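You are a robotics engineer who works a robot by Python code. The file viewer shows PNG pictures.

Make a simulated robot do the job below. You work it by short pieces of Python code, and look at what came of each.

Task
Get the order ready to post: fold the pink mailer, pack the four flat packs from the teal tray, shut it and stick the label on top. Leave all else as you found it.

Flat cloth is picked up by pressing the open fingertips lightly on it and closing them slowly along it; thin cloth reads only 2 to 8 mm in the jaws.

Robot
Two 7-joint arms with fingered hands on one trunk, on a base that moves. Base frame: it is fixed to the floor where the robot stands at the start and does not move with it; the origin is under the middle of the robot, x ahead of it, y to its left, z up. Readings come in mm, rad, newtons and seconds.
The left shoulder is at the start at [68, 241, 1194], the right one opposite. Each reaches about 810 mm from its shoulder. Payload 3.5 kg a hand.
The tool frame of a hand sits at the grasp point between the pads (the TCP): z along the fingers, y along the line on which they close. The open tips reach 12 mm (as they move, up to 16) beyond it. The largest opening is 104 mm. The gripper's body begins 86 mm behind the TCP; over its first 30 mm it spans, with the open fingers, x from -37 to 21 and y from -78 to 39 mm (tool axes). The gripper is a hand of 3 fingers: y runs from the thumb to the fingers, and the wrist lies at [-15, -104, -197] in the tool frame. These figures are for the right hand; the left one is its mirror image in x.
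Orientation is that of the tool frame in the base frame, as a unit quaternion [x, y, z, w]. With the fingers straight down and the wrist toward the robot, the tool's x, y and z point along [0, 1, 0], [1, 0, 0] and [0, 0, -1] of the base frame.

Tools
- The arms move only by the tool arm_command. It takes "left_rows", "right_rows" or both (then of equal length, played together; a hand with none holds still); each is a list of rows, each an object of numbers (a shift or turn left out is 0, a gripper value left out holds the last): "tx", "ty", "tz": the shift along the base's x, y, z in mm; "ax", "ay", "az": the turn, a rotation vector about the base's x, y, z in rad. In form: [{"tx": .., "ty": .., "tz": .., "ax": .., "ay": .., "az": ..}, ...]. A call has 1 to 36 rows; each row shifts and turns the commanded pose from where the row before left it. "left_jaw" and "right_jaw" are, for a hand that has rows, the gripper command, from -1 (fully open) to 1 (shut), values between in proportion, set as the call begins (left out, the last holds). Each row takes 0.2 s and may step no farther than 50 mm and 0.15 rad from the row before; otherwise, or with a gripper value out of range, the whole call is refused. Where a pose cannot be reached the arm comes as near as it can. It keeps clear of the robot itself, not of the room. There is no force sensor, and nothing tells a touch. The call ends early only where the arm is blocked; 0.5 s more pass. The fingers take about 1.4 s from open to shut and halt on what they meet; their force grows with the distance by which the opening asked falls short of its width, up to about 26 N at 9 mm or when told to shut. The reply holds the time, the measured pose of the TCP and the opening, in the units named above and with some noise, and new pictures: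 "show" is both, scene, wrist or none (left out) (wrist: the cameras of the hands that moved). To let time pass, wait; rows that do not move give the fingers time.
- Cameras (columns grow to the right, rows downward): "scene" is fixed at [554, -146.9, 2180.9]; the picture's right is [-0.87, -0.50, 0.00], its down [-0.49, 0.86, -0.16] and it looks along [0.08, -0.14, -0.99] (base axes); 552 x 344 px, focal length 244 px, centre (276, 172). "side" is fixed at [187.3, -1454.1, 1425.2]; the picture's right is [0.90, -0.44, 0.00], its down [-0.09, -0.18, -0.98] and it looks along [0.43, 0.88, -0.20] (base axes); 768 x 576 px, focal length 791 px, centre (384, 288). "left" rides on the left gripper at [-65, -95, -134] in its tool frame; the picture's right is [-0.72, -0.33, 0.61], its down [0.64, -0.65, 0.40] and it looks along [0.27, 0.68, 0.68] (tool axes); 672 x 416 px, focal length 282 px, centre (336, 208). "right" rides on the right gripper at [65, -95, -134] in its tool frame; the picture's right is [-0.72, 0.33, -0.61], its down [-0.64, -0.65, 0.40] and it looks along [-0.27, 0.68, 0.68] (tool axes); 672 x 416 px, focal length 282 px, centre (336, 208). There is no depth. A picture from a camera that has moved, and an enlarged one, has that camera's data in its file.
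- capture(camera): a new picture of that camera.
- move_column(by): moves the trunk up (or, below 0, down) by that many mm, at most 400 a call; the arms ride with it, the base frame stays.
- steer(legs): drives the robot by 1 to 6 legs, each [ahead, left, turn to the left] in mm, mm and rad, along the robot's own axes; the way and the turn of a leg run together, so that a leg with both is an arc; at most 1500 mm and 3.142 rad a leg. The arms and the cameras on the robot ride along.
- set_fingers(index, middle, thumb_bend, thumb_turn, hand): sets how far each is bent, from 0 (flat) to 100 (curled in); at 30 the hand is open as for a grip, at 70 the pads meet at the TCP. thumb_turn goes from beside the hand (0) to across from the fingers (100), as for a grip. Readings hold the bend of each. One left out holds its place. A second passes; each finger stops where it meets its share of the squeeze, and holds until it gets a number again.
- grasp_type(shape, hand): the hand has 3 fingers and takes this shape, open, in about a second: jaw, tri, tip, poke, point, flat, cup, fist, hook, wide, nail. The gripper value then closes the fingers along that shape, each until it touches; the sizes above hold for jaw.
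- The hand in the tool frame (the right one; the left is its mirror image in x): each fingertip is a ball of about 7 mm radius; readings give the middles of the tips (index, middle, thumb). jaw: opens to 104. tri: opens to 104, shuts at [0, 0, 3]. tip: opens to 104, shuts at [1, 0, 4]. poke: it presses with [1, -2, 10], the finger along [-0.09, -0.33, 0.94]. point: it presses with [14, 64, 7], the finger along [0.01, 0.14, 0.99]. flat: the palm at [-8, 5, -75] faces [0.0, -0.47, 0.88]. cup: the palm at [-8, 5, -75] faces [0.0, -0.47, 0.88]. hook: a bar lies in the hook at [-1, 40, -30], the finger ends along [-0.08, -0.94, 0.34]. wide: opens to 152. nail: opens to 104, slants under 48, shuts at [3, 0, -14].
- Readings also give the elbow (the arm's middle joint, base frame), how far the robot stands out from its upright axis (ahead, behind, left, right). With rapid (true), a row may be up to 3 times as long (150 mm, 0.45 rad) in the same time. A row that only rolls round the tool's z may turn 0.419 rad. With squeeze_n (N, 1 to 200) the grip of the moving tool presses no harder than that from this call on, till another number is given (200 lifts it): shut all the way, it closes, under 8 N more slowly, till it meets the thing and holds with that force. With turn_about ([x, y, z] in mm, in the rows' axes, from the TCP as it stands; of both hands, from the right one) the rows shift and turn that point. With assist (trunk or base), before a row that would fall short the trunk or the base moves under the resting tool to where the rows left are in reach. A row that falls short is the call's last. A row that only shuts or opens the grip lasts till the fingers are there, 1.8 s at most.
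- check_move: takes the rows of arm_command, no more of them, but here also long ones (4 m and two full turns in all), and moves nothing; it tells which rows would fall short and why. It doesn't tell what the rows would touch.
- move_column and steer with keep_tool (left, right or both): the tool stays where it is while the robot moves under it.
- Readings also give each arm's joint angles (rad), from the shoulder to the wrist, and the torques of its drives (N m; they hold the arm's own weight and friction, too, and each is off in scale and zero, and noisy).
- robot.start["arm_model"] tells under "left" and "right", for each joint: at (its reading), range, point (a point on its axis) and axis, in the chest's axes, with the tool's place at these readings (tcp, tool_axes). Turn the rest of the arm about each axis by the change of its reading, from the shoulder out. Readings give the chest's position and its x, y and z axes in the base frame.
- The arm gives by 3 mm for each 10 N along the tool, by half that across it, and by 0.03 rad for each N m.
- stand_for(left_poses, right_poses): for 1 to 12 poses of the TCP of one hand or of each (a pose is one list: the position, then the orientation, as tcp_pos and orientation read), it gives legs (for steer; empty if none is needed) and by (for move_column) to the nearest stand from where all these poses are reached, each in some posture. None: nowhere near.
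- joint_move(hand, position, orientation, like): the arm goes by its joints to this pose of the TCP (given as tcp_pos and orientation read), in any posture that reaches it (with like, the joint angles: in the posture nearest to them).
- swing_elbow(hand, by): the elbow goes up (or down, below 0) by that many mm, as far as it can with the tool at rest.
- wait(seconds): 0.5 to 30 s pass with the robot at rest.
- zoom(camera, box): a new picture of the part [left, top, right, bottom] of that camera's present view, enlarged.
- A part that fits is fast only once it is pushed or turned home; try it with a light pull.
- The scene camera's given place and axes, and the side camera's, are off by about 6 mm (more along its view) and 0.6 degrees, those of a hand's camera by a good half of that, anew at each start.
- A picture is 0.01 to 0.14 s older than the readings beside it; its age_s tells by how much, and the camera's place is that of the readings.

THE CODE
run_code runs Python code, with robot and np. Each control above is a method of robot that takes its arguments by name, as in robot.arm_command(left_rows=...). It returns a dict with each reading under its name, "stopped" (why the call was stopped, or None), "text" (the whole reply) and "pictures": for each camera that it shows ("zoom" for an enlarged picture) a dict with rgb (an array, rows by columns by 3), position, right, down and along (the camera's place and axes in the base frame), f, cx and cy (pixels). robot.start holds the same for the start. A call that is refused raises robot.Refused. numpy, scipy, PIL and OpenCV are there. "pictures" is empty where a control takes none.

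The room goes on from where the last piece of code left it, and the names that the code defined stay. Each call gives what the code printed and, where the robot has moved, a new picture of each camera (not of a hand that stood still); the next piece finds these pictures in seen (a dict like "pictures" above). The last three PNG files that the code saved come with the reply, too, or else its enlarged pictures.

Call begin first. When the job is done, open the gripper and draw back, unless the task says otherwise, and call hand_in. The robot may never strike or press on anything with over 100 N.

Request:
begin()

```text
The code runs in /workdir/runs/start0.
time_s: 0.0
left_tcp_pos: [401.6, 278.8, 967.6]
left_orientation: [0.707, 0.707, 0.0, -0.001]
left_opening: 103.9
left_shape: jaw
left_bend: [30.0, 30.0, 30.0, 97.0]
left_fingertips: [[-5.8, 58.6, 3.0], [11.1, 59.4, 4.3], [0.1, -58.5, 1.9]]
left_joint angles: [0.353, 0.634, -0.016, 2.51, 0.6, -1.92, 0.541]
left_joint torques: [6.55, 5.49, 4.05, 1.76, -0.33, 0.78, -0.01]
left_elbow: [149.6, 419.0, 963.3]
right_tcp_pos: [498.9, -126.3, 977.8]
right_orientation: [0.707, 0.707, 0.0, 0.0]
right_opening: 103.5
right_shape: jaw
right_bend: [30.0, 30.0, 30.0, 97.0]
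right_fingertips: [[6.0, 58.3, 2.7], [-10.8, 59.5, 4.1], [-0.4, -58.9, 2.4]]
right_joint angles: [0.824, 0.257, -0.564, 2.087, 0.262, -1.974, 0.674]
right_joint torques: [10.41, -0.21, 2.75, 3.07, -0.34, 0.36, 0.02]
right_elbow: [275.8, -302.1, 976.5]
trunk travel left (down, up): [-290.0, 464.0]
robot x, y, heading: [2.1, 0.4, -0.0]
stands out: [575.0, 240.0, 491.0, 369.0]
chest position: [47.8, -0.5, 1195.5]
chest axes: [[0.9908, 0.0, -0.1351], [0.0, 1.0, 0.0], [0.1351, 0.0, 0.9908]]
at 0 s; pictures: scene, right, left, side
```

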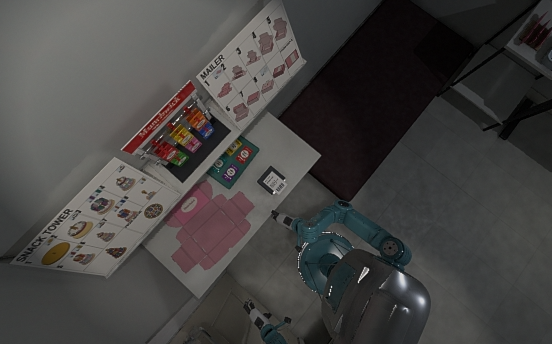

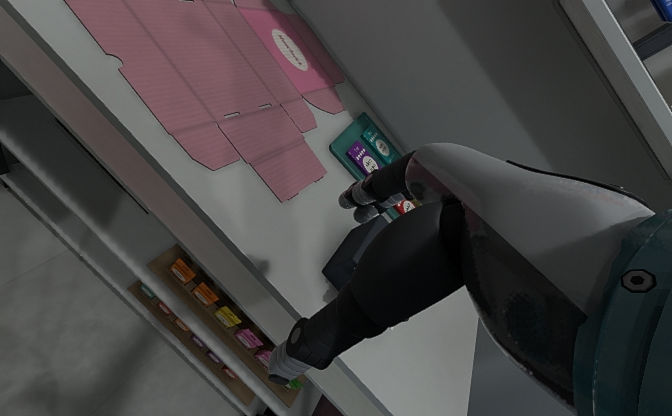

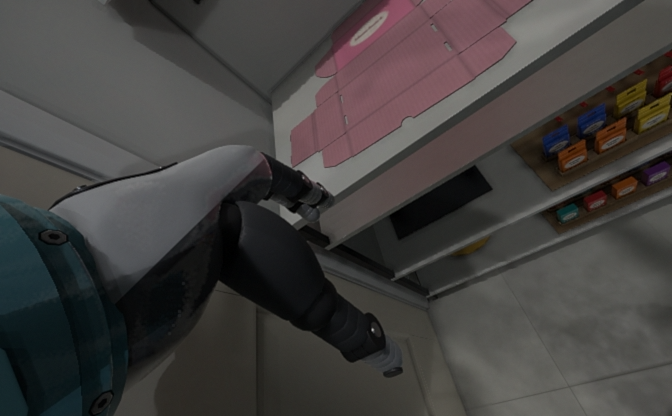

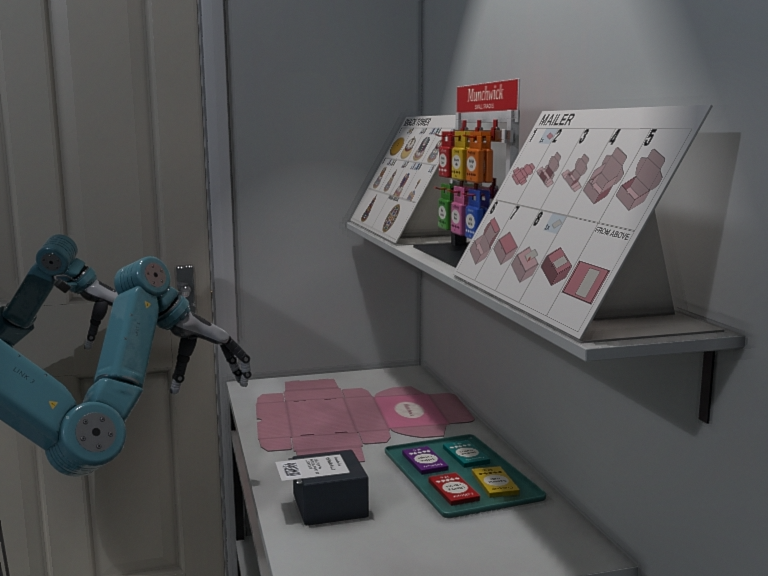

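```python
from PIL import Image
import json
def save(p,name,scale=1,gain=1.0):
    im=Image.fromarray(np.clip(p['rgb'].astype(float)*gain,0,255).astype(np.uint8))
    if scale!=1: im=im.resize((int(im.width*scale),int(im.height*scale)),Image.LANCZOS)
    im.save(name)
r=robot.zoom(camera='scene',box=[190,0,320,130]); save(r['pictures']['zoom'],'a.png',1,1.6); print(r['pictures']['zoom']['rgb'].shape)
r=robot.zoom(camera='side',box=[450,100,720,345]); save(r['pictures']['zoom'],'b.png',1,1.6)
r=robot.zoom(camera='scene',box=[140,130,320,300]); save(r['pictures']['zoom'],'c.png',1,1.6)
print(robot.start.keys()); print(robot.start['arm_model'])
```

```text
(344, 552, 3)
dict_keys(['stopped', 'text', 'time_s', 'left_tcp_pos', 'left_orientation', 'left_opening', 'left_shape', 'left_bend', 'left_fingertips', 'left_joint angles', 'left_joint torques', 'left_elbow', 'right_tcp_pos', 'right_orientation', 'right_opening', 'right_shape', 'right_bend', 'right_fingertips', 'right_joint angles', 'right_joint torques', 'right_elbow', 'trunk travel left (down, up)', 'robot x, y, heading', 'stands out', 'chest position', 'chest axes', 'pictures', 'arm_model'])
{'left': {'at': [0.35291, 0.63286, -0.01553, 2.50996, 0.60109, -1.91986, 0.54192], 'range': [[-1.15192, 2.96706], [-0.40143, 2.56563], [-2.56563, 2.56563], [0.03491, 2.51327], [-2.86234, 2.86234], [-2.00713, 2.00713], [-3.00197, 3.00197]], 'point': [[20.0, 173.5, 0.0], [20.0, 240.5, 0.0], [45.2, 294.0, -68.5], [131.1, 418.5, -218.5], [187.1, 385.1, -151.4], [249.8, 293.3, 1.9], [288.5, 293.3, -37.2]], 'axis': [[0.0, -1.0, 0.0], [0.9384, 0.0, 0.3456], [-0.2787, -0.5914, 0.7567], [0.1899, -0.8063, -0.5602], [-0.3309, 0.4847, -0.8097], [-0.3662, -0.8567, -0.3632], [-0.7041, 0.0, 0.7101]], 'slides': [False, False, False, False, False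, False, False], 'tcp': [379.9, 278.2, -179.5], 'tool_axes': [[0.0, 1.0, 0.0], [0.9908, 0.0, 0.135], [0.135, 0.0, -0.9908]]}, 'right': {'at': [0.82432, 0.25639, -0.56357, 2.08829, 0.26093, -1.97379, 0.67405], 'range': [[-1.15192, 2.96706], [-0.40143, 2.56563], [-2.56563, 2.56563], [0.03491, 2.51327], [-2.86234, 2.86234], [-2.00713, 2.00713], [-3.00197, 3.00197]], 'point': [[20.0, -173.5, 0.0], [20.0, -240.5, 0.0], [84.3, -263.5, -59.4], [253.5, -302.2, -182.9], [301.7, -250.0, -122.0], [346.0, -141.2, 26.5], [384.7, -141.2, -12.5]], 'axis': [[0.0, -1.0, 0.0], [-0.6791, 0.0, -0.7341], [0.7101, -0.2536, -0.6569], [0.2054, -0.8177, 0.5377], [0.2341, 0.5746, 0.7843], [0.4437, -0.7809, 0.4397], [0.704, 0.0001, -0.7102]], 'slides': [False, False, False, False, False, False, False], 'tcp': [476.0, -126.1, -154.9], 'tool_axes': [[-0.0005, 1.0, -0.0004], [0.9909, 0.0006, 0.1348], [0.1348, -0.0003, -0.9909]]}}
at 0 s; pictures: a.png, b.png, c.png
```

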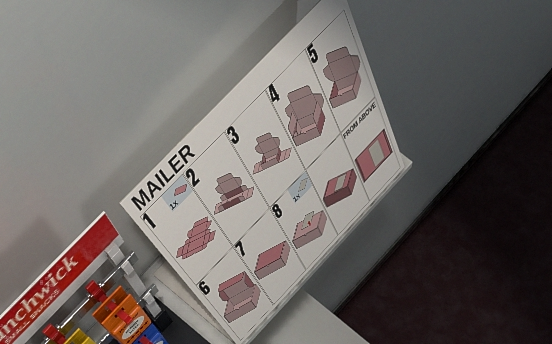

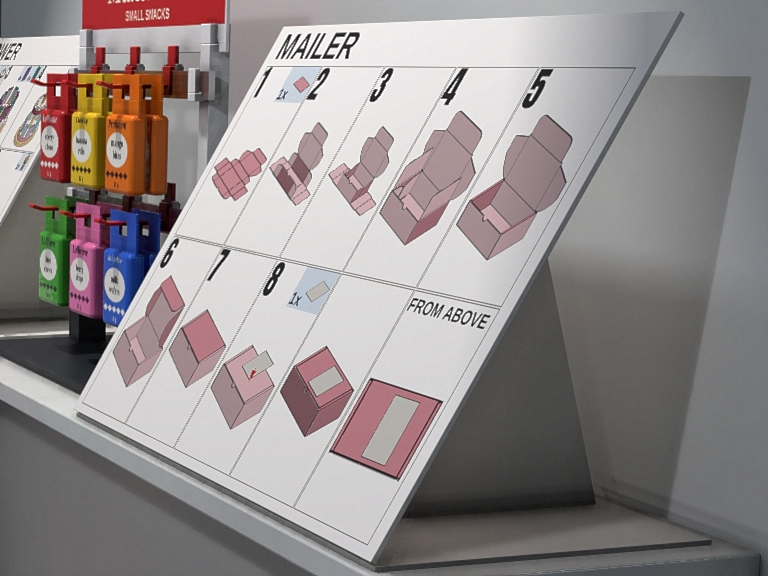

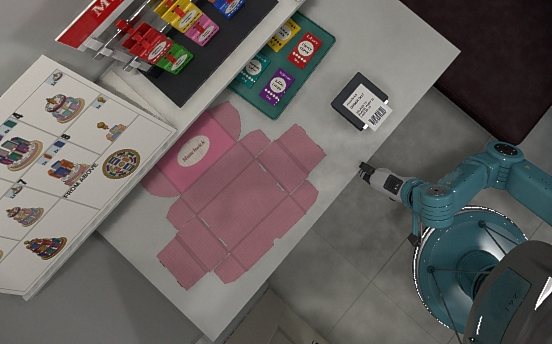

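```python
r=robot.zoom(camera='side',box=[500,130,628,226]); save(r['pictures']['zoom'],'a.png',1.5,1.6)
r=robot.zoom(camera='side',box=[570,130,698,226]); save(r['pictures']['zoom'],'b.png',1.5,1.6)
r=robot.zoom(camera='side',box=[460,200,620,320]); save(r['pictures']['zoom'],'c.png',1.5,1.6)
```

```text
at 0 s; pictures: a.png, b.png, c.png
```

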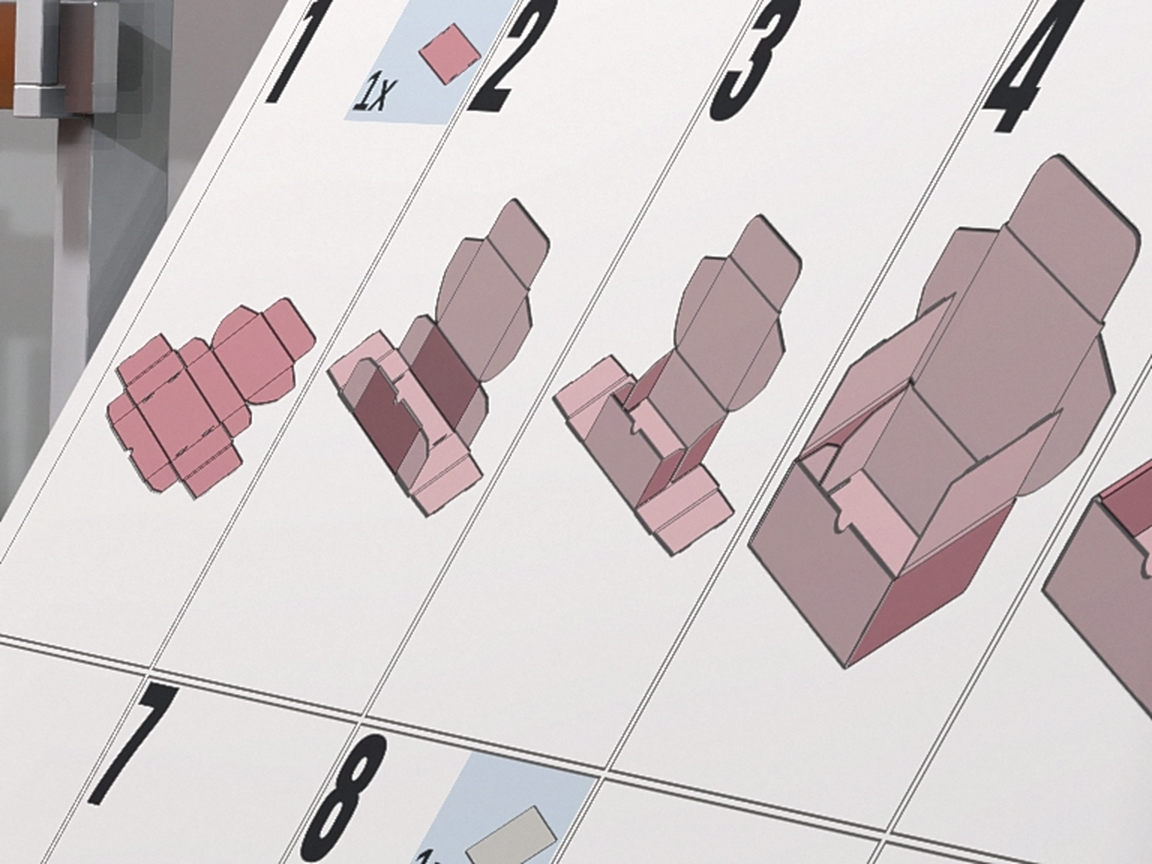

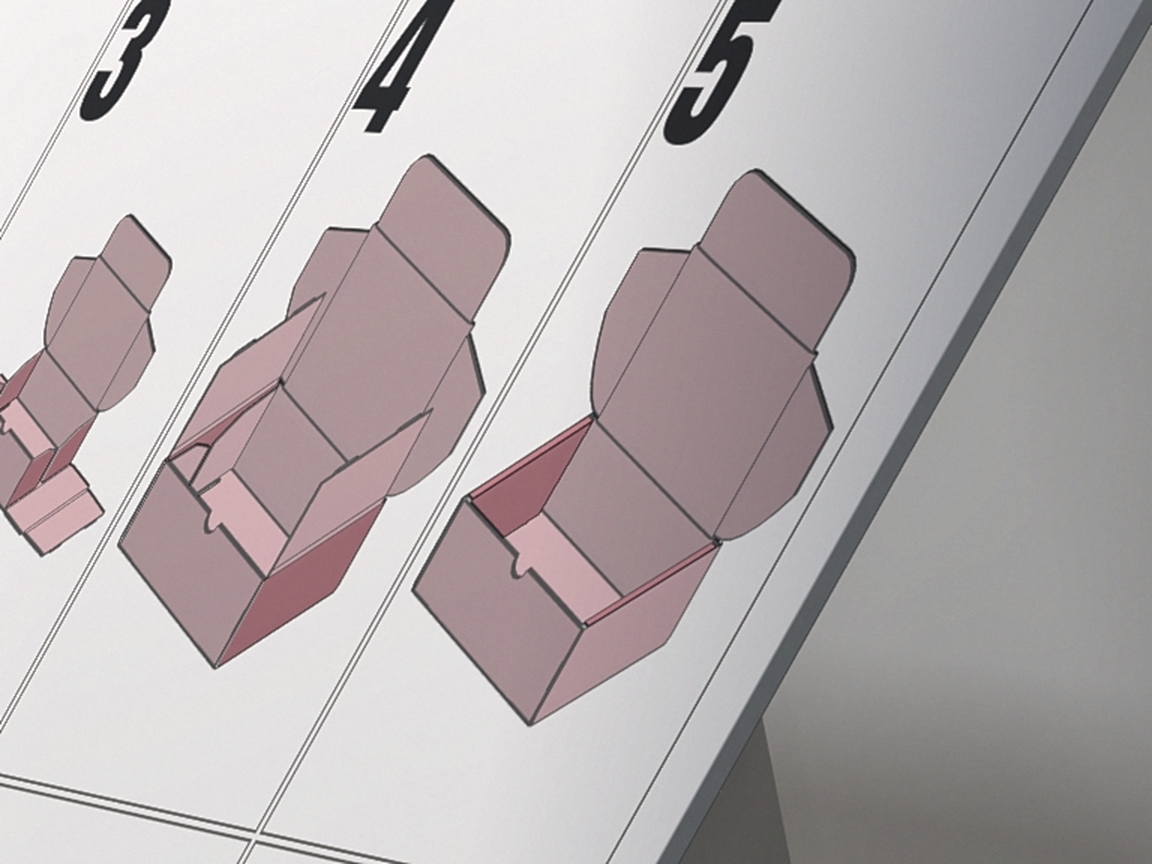

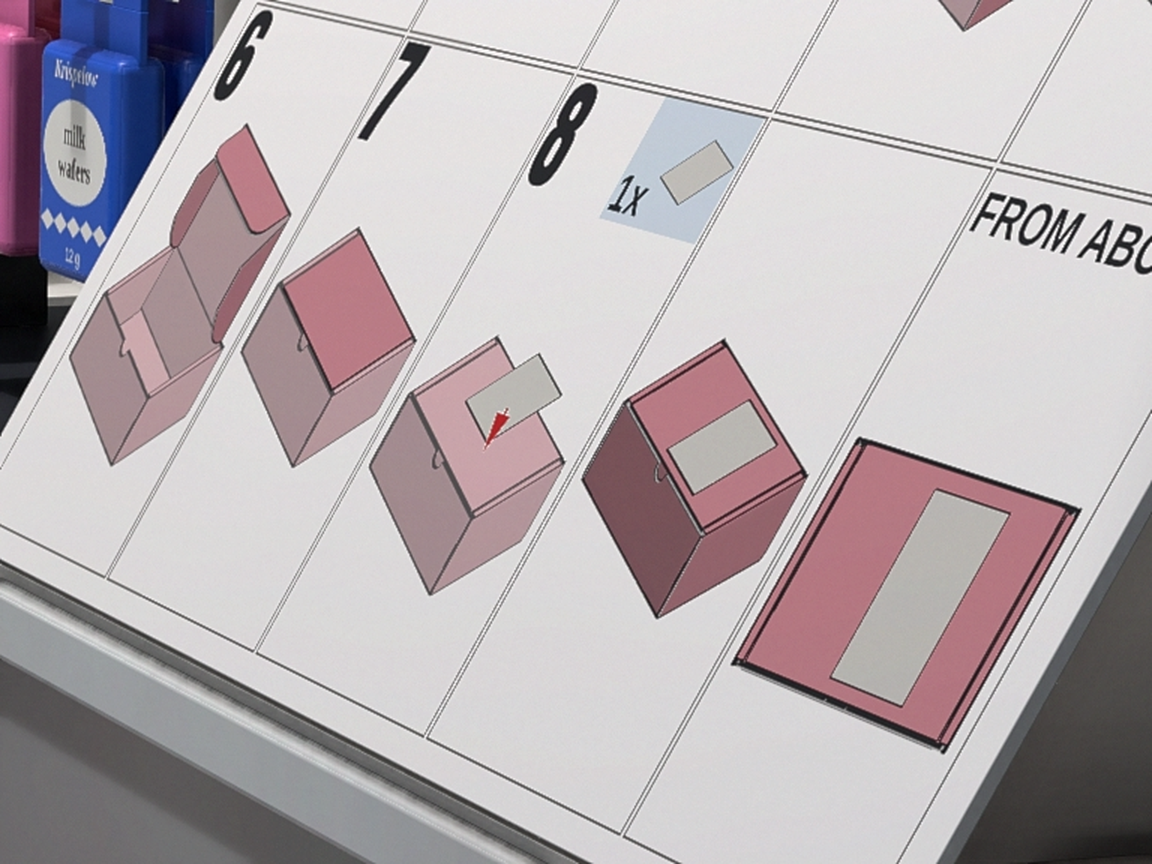

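```python
r=robot.zoom(camera='scene',box=[205,35,297,92]); save(r['pictures']['zoom'],'a.png',2,1.6)
r=robot.zoom(camera='scene',box=[150,180,280,275]); save(r['pictures']['zoom'],'b.png',2,1.6); Zs=r['pictures']['zoom']; print({k:v for k,v in Zs.items() if k!='rgb'})
r=robot.zoom(camera='side',box=[240,350,480,530]); save(r['pictures']['zoom'],'c.png',1.5,1.6); Zd=r['pictures']['zoom'];print({k:v for k,v in Zd.items() if k!='rgb'})
```

```text
{'position': array([ 554. , -146.9, 2180.9]), 'right': array([-0.8678, -0.4969,  0.    ]), 'down': array([-0.4906,  0.8569, -0.1585]), 'along': array([ 0.0788, -0.1376, -0.9874]), 'f': 883.5, 'cx': 496.9, 'cy': -29.0, 'age_s': 0.055}
{'position': array([  187.3, -1454.1,  1425.2]), 'right': array([ 0.8984, -0.4391,  0.    ]), 'down': array([-0.0893, -0.1827, -0.9791]), 'along': array([ 0.43  ,  0.8796, -0.2034]), 'f': 2532.1, 'cx': 460.8, 'cy': -198.4, 'age_s': 0.026}
at 0 s; pictures: a.png, b.png, c.png
```

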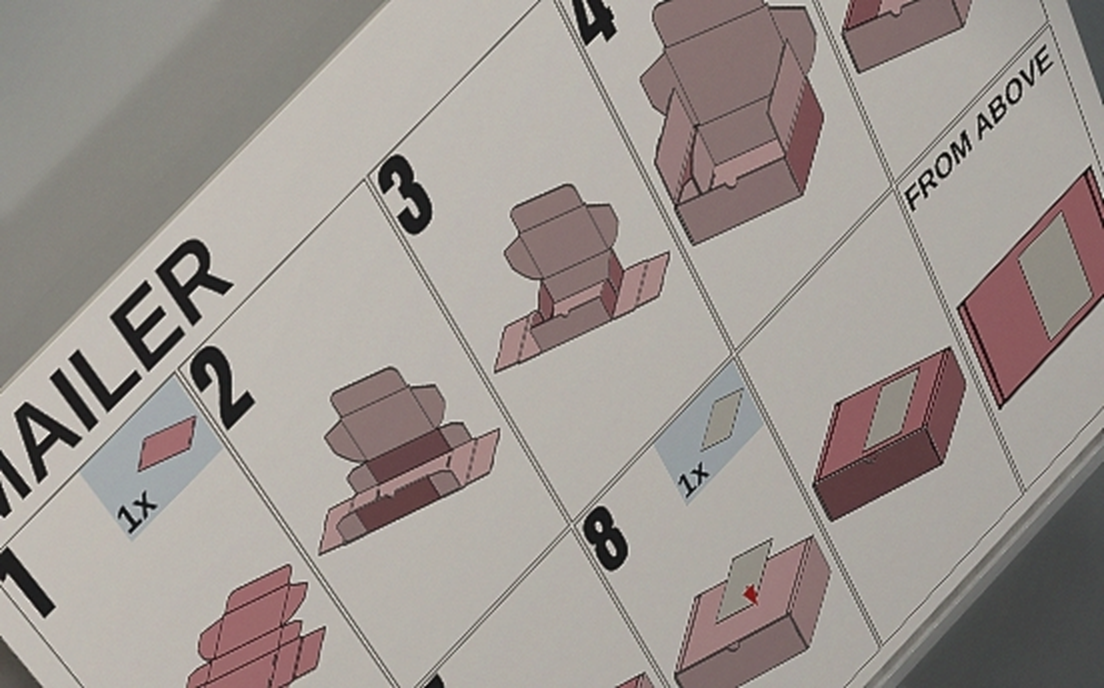

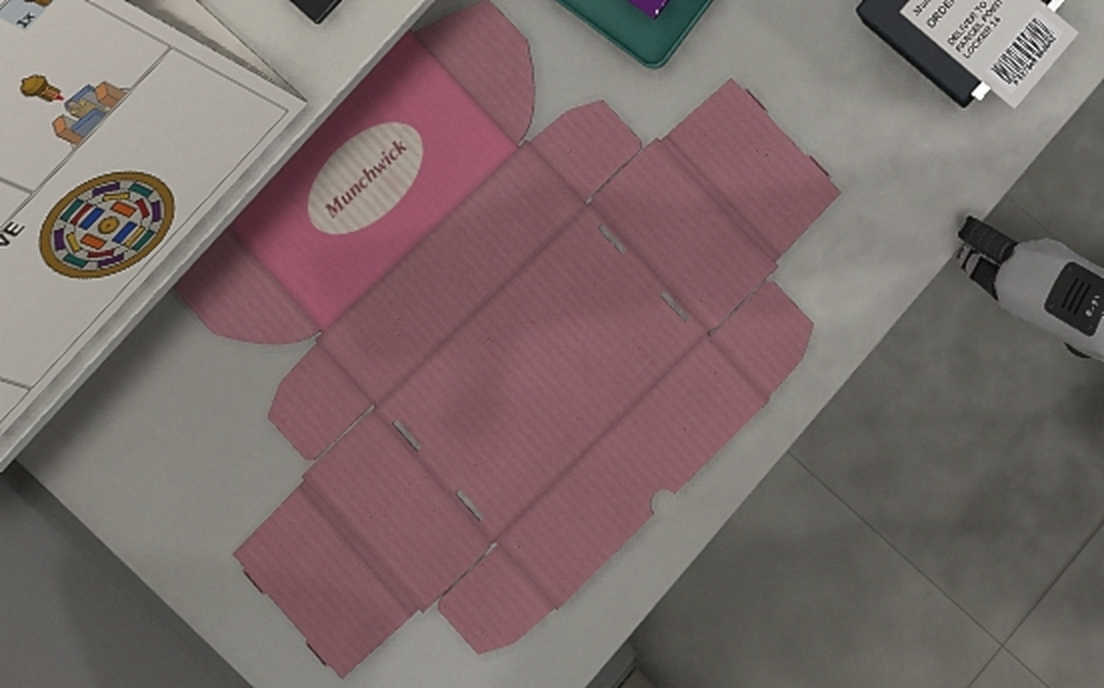

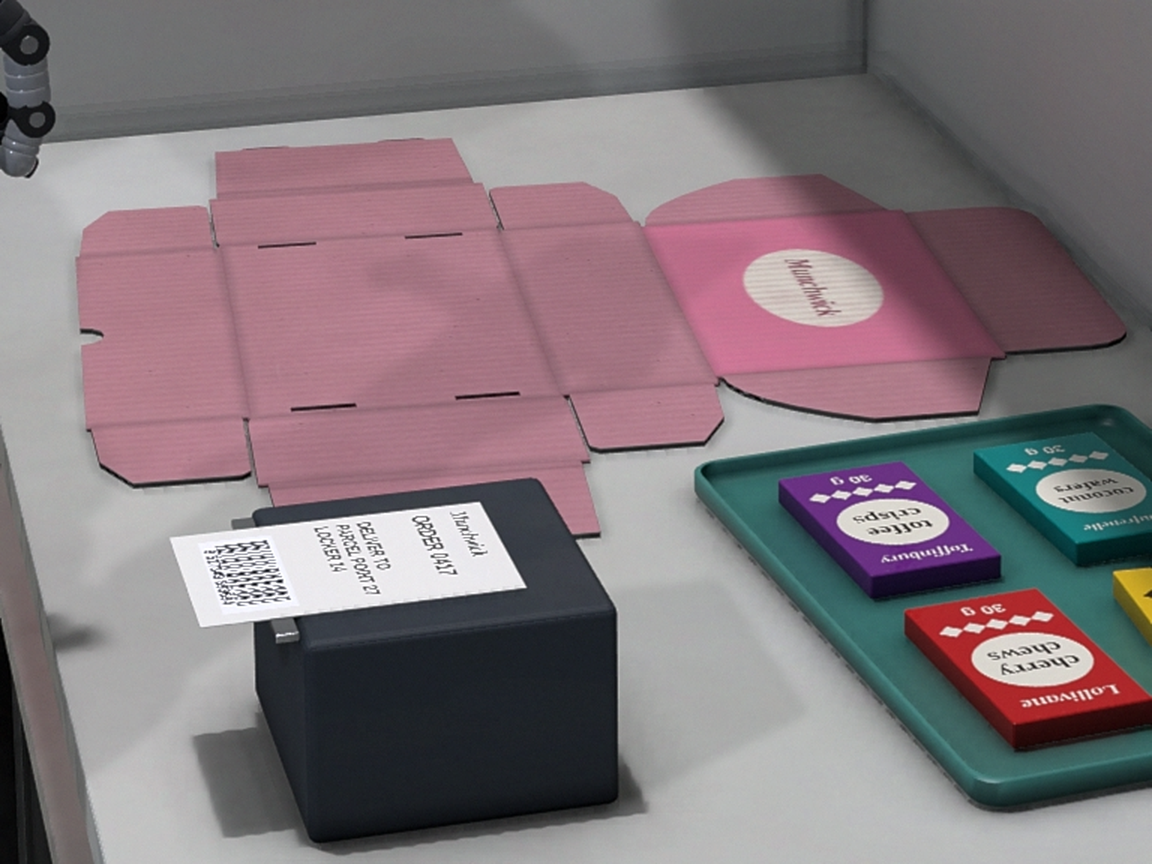

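```python
np.set_printoptions(precision=1,suppress=True,linewidth=160)
def ray(p,u,v,s=1):
    u=u/s;v=v/s
    d=np.array(p['along'])+np.array(p['right'])*(u-p['cx'])/p['f']+np.array(p['down'])*(v-p['cy'])/p['f']
    return np.array(p['position'],float),d/np.linalg.norm(d)
def tri(*rays):
    A=np.zeros((3,3));b=np.zeros(3)
    for o,d in rays:
        M=np.eye(3)-np.outer(d,d);A+=M;b+=M@o
    x=np.linalg.solve(A,b)
    return x,[round(float(np.linalg.norm(np.cross(x-o,d))),1) for o,d in rays]
def onz(p,u,v,z,s=1):
    o,d=ray(p,u,v,s);return o+d*(z-o[2])/d[2]
def proj(p,X,s=1):
    v=np.array(X,float)-np.array(p['position']);z=v@np.array(p['along'])
    return np.array([p['cx']+p['f']*(v@np.array(p['right']))/z,p['cy']+p['f']*(v@np.array(p['down']))/z])*s
for n,a,b in [('FL',(496,545),(217,245)),('FR',(711,333),(247,419)),('BR',(589,203),(567,396)),('BL',(373,407),(498,228)),('lidR',(526,142),(720,378)),('lidL',(320,333),(642,224)),('notch',(657,491),(102,337)),('tipLf',(343,678),(216,152)),('tipLb',(233,553),(452,139)),('tipRb',(731,79),(599,533)),('label',(1015,107),(170,537)),('label2',(1078,40),(199,627))]:
    print(n,*tri(ray(Zs,*a,2),ray(Zd,*b,1.5)))
```

```text
FL [761.6 249.9 781.1] [1.9, 1.9]
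FR [701.2  33.9 780.8] [2.4, 2.4]
BR [836.6  -4.  781.2] [1.6, 1.6]
BL [897.1 211.  781.6] [3.1, 3.1]
lidR [904.3 -20.  783.5] [1.4, 1.4]
lidL [963.6 184.4 781.8] [2.6, 2.6]
notch [674.7 155.7 780.8] [3.4, 3.4]
tipLf [809.6 388.6 780.6] [2.5, 2.5]
tipLb [931.4 354.6 780.4] [2.7, 2.7]
tipRb [ 789.5 -142.2  781. ] [2.4, 2.4]
label [ 581.  -230.1  855.5] [3.0, 3.0]
label2 [ 566.6 -298.2  852.7] [1.1, 1.1]
at 0 s; pictures: none, as the robot has not moved
```

```python
import cv2
from PIL import ImageDraw
def rect(p,O,yaw,ur,vr,z,res=2,gain=1.6,grid=20,name=None):
    # picture: up = +u (away), left = +v
    U=np.array([np.cos(yaw),np.sin(yaw),0]);V=np.array([-np.sin(yaw),np.cos(yaw),0])
    us=np.arange(ur[1],ur[0],-1/res);vs=np.arange(vr[1],vr[0],-1/res)
    P=np.array([O[0],O[1],z])+us[:,None,None]*U+vs[None,:,None]*V
    v=P-np.array(p['position']);zz=v@np.array(p['along'])
    mx=p['cx']+p['f']*(v@np.array(p['right']))/zz-0.5;my=p['cy']+p['f']*(v@np.array(p['down']))/zz-0.5
    mx[zz<0]=-10
    im=cv2.remap(p['rgb'],mx.astype(np.float32),my.astype(np.float32),cv2.INTER_CUBIC)
    im=Image.fromarray(np.clip(im*float(gain),0,255).astype(np.uint8))
    d=ImageDraw.Draw(im,'RGBA')
    if grid:
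        for u in range(int(np.ceil(ur[0]/grid))*grid,int(ur[1]),grid):
            y=(ur[1]-u)*res;d.line([0,y,im.width,y],fill=(0,255,255,50));d.text((0,y),str(u),fill=(255,255,0))
        for w in range(int(np.ceil(vr[0]/grid))*grid,int(vr[1]),grid):
            x=(vr[1]-w)*res;d.line([x,0,x,im.height],fill=(0,255,255,50));d.text((x,0),str(w),fill=(255,255,0))
    if name: im.save(name)
    return im
O=np.array([799.1,122.7]);yaw=np.radians(-15.7)
rect(Zs,O,yaw,(-180,380),(-300,300),781,name='a.png')
rect(Zd,O,yaw,(-180,380),(-300,300),781,name='b.png')
r=robot.zoom(camera='side',box=[200,330,660,576]); Zw=r['pictures']['zoom']
rect(Zw,(0,0),0,(500,1250),(-700,550),779,res=1,grid=50,name='c.png');
```

```text
at 0 s; pictures: a.png, b.png, c.png
```

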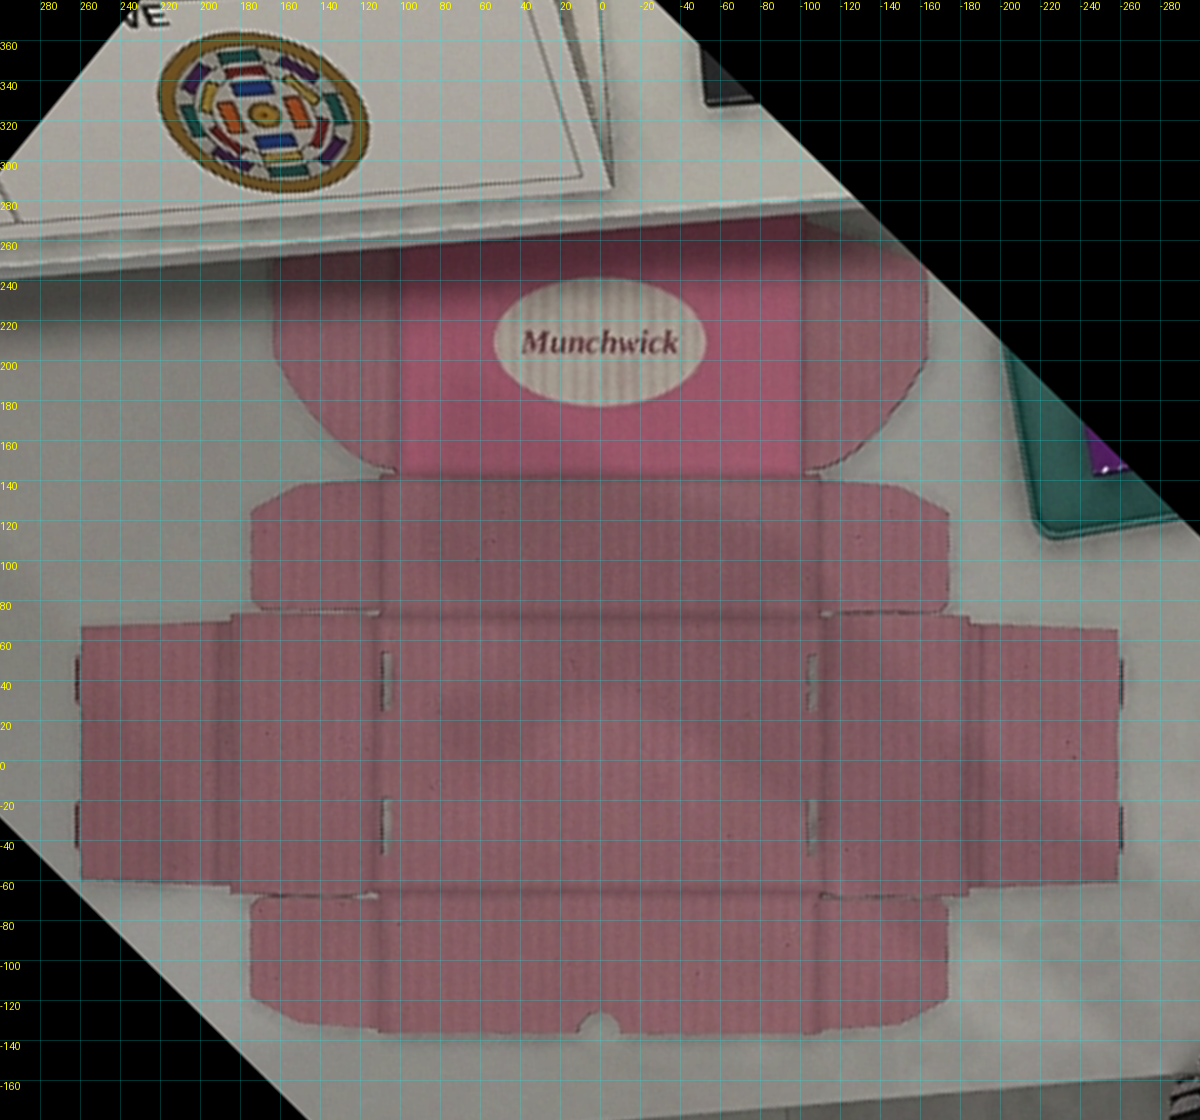

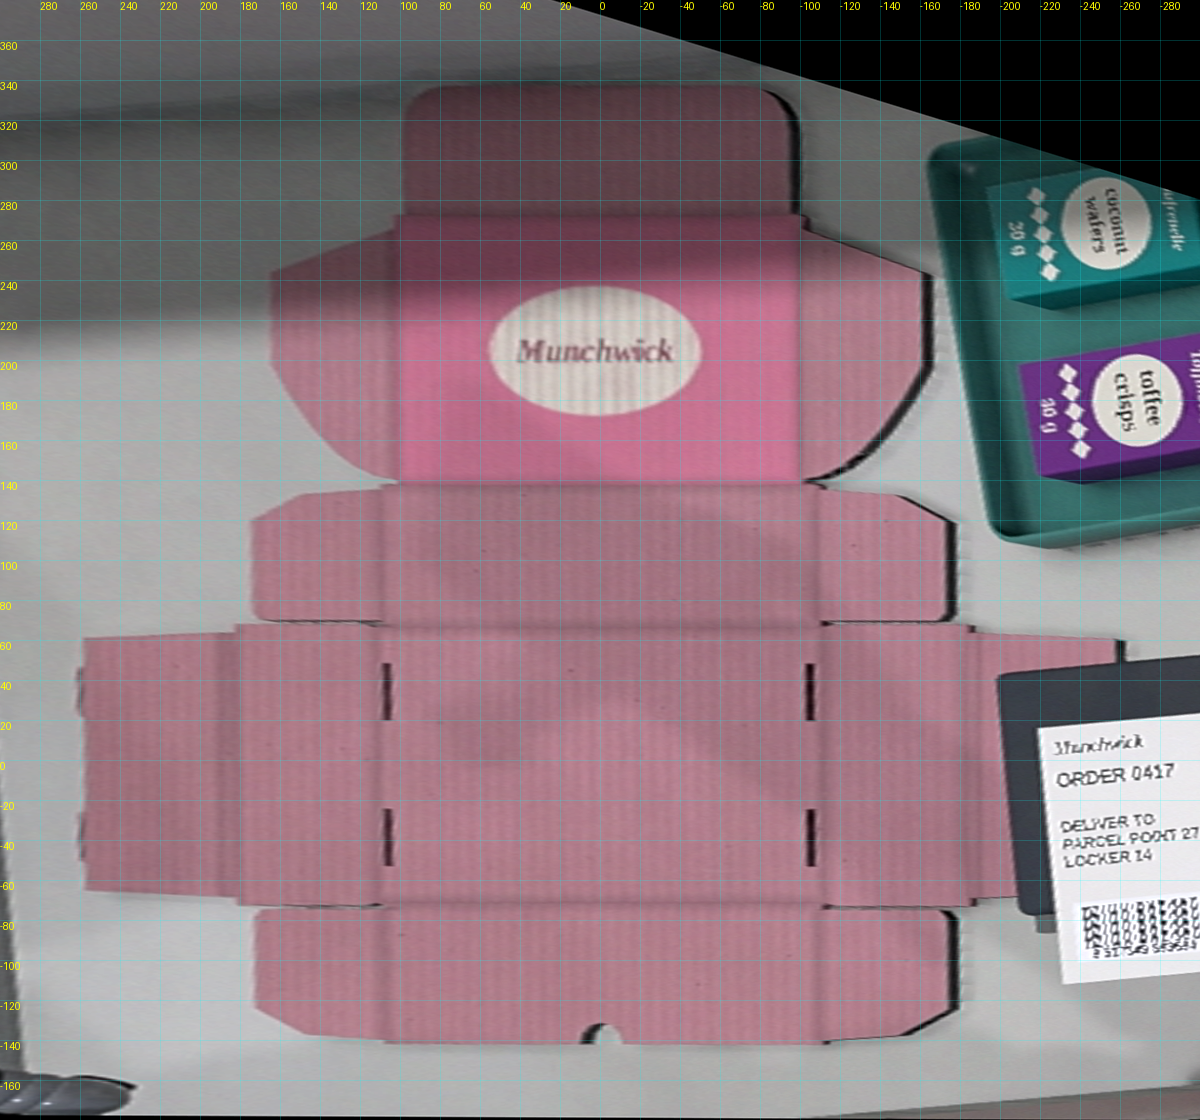

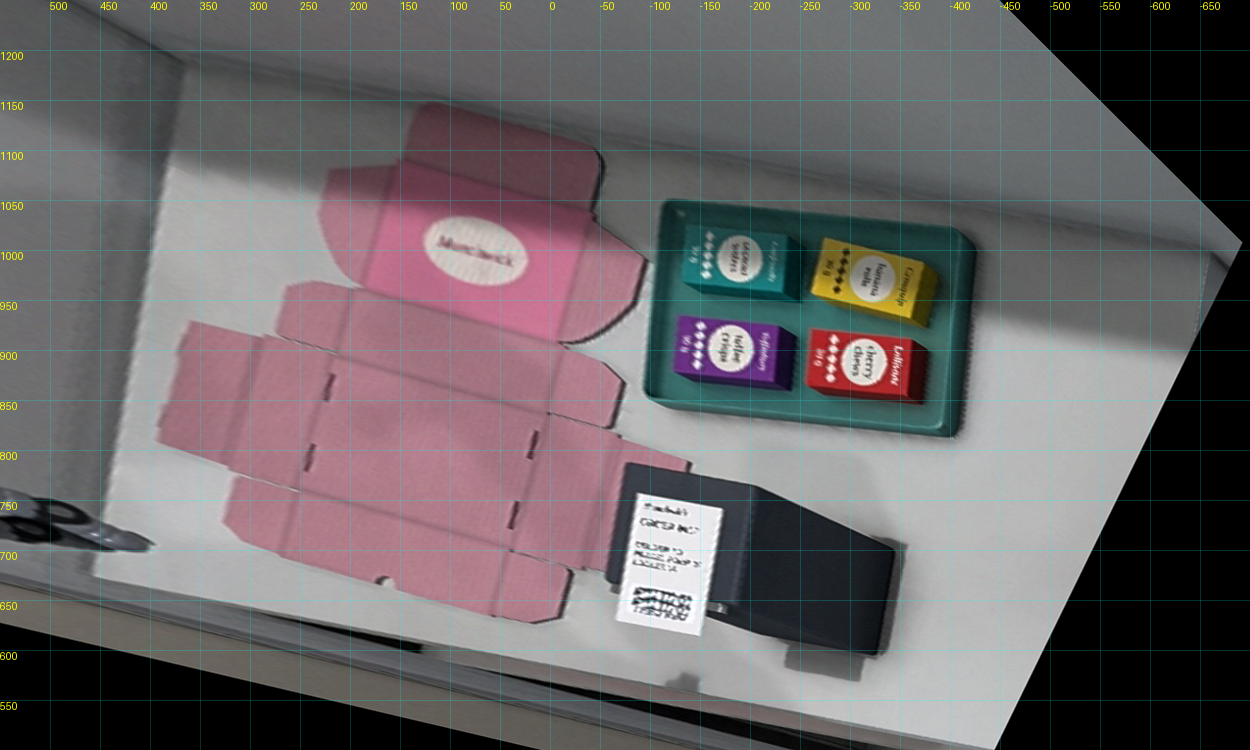

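```python
S=robot.start['pictures']
r=robot.zoom(camera='scene',box=[100,60,376,330]); Z1=r['pictures']['zoom']; save(Z1,'a.png',2,1.8)
r=robot.zoom(camera='side',box=[180,180,500,420]); Z2=r['pictures']['zoom']; save(Z2,'b.png',1.5,1.8)
r=robot.zoom(camera='scene',box=[230,220,430,344]); Z3=r['pictures']['zoom']; save(Z3,'c.png',2,2)
```

```text
at 0 s; pictures: a.png, b.png, c.png
```

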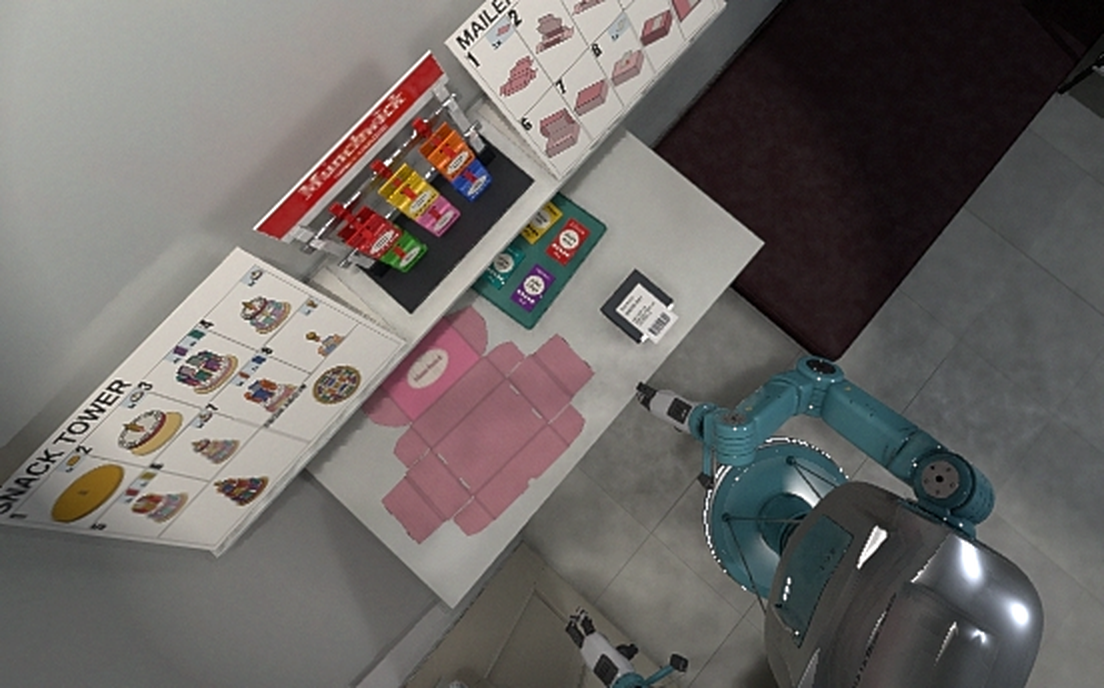

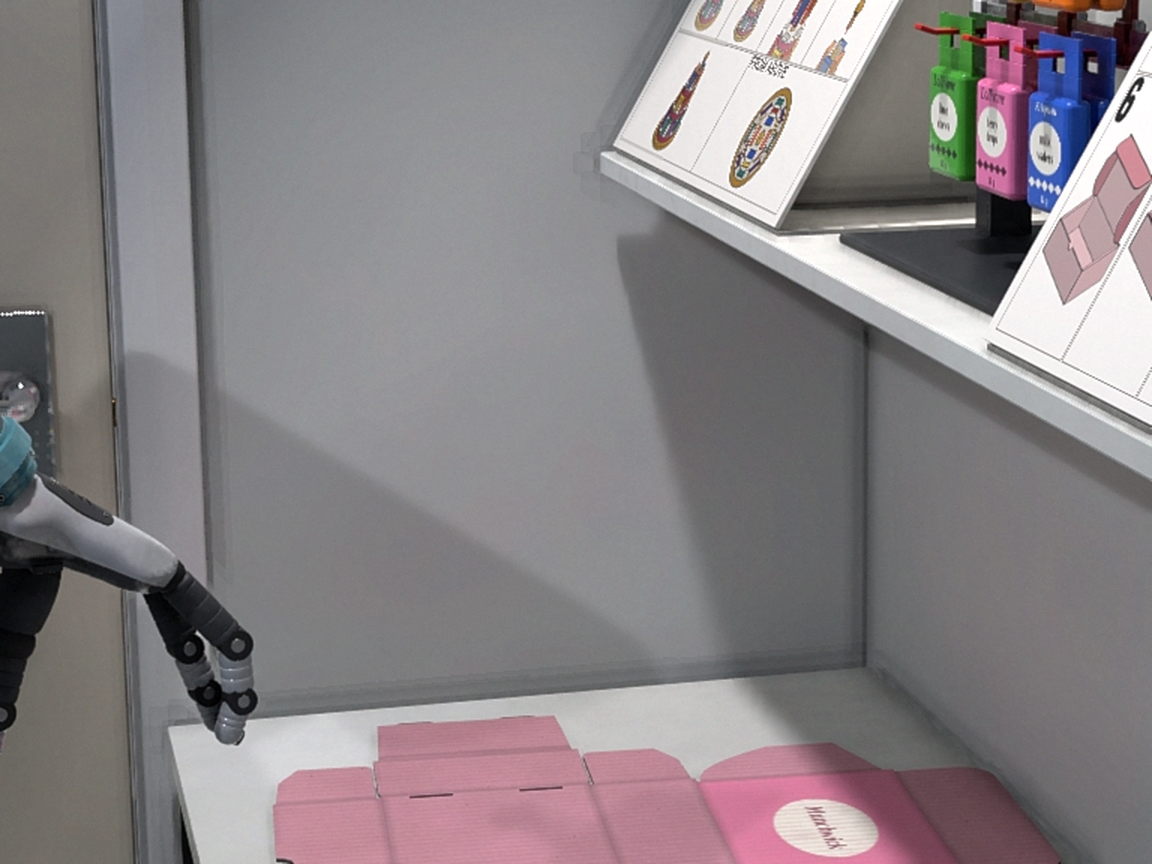

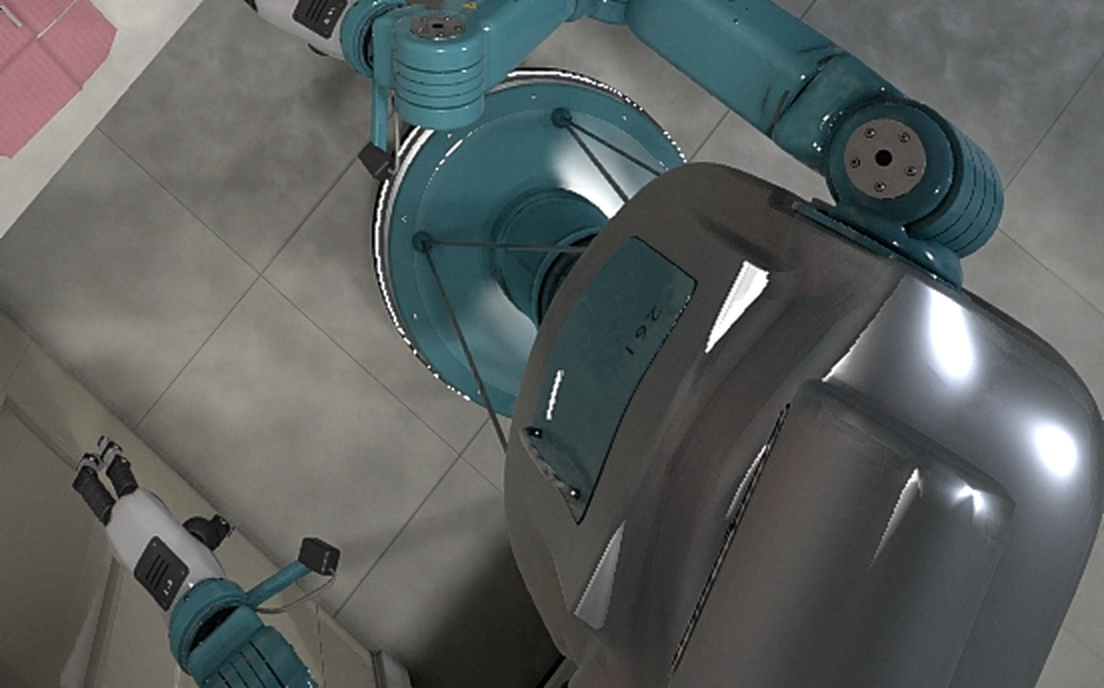

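```python
FL=tri(ray(Z1,452,607,2),ray(Z2,168,728,1.5));print('FL',*FL)
FR=onz(Z1,765,243,779,2);BR=onz(Z1,625,128,779,2);BL=onz(Z2,865,668,779,1.5);print(FR,BR,BL)
SH=tri(ray(Z1,216,556,2),ray(Z2,601,153,1.5));print('shelf',*SH)
d=onz(Z1,452,607,779,2)-FR;ty=np.arctan2(-d[0],d[1]);print(np.degrees(ty))
def tf(P): return np.array([P[0]*np.cos(ty)+P[1]*np.sin(ty),-P[0]*np.sin(ty)+P[1]*np.cos(ty),P[2]])
for n,P in [('FL',FL[0]),('FR',FR),('BR',BR),('BL',BL),('SH',SH[0]),('floorwall',onz(Z3,140,430,0,2)),('floorwall2',onz(Z3,340,620,0,2)),('O',[*O,781]),('Lelbow',[149.6,419,963]),('label',[581,-230,855])]: print(n,tf(P))
sd=S['side']
o,d=ray(sd,185,290); 
for v in (560,580,600):
    t=(v-tf(o)[1])/tf(d)[1];print('handle',tf(o+t*d))
r=robot.zoom(camera='side',box=[130,230,290,410]); save(r['pictures']['zoom'],'a.png',1.3,2)
r=robot.zoom(camera='right',box=[310,150,430,250]); save(r['pictures']['zoom'],'b.png',1.3,2)
r=robot.zoom(camera='right',box=[240,310,360,410]); save(r['pictures']['zoom'],'c.png',1.3,2)
```

```text
FL [680.4 462.5 775.8] [4.8, 4.8]
[ 482.3 -561.6  779. ] [ 903.6 -643.4  779. ] [1185.5  362.5  779. ]
shelf [ 995.6  406.4 1177.2] [4.4, 4.4]
-11.206466863352038
FL [577.5 585.9 775.8]
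FR [ 582.3 -457.2  779. ]
BR [1011.4 -455.5  779. ]
BL [1092.5  586.   779. ]
SH [ 897.6  592.2 1177.2]
floorwall [236.1 613.4   0. ]
floorwall2 [-163.7  615.4    0. ]
O [760.  275.7 781. ]
Lelbow [ 65.3 440.1 963. ]
label [ 614.6 -112.7  855. ]
handle [ 481.1  560.  1027.8]
handle [ 481.2  580.  1023.8]
handle [ 481.4  600.  1019.7]
at 0 s; pictures: a.png, b.png, c.png
```

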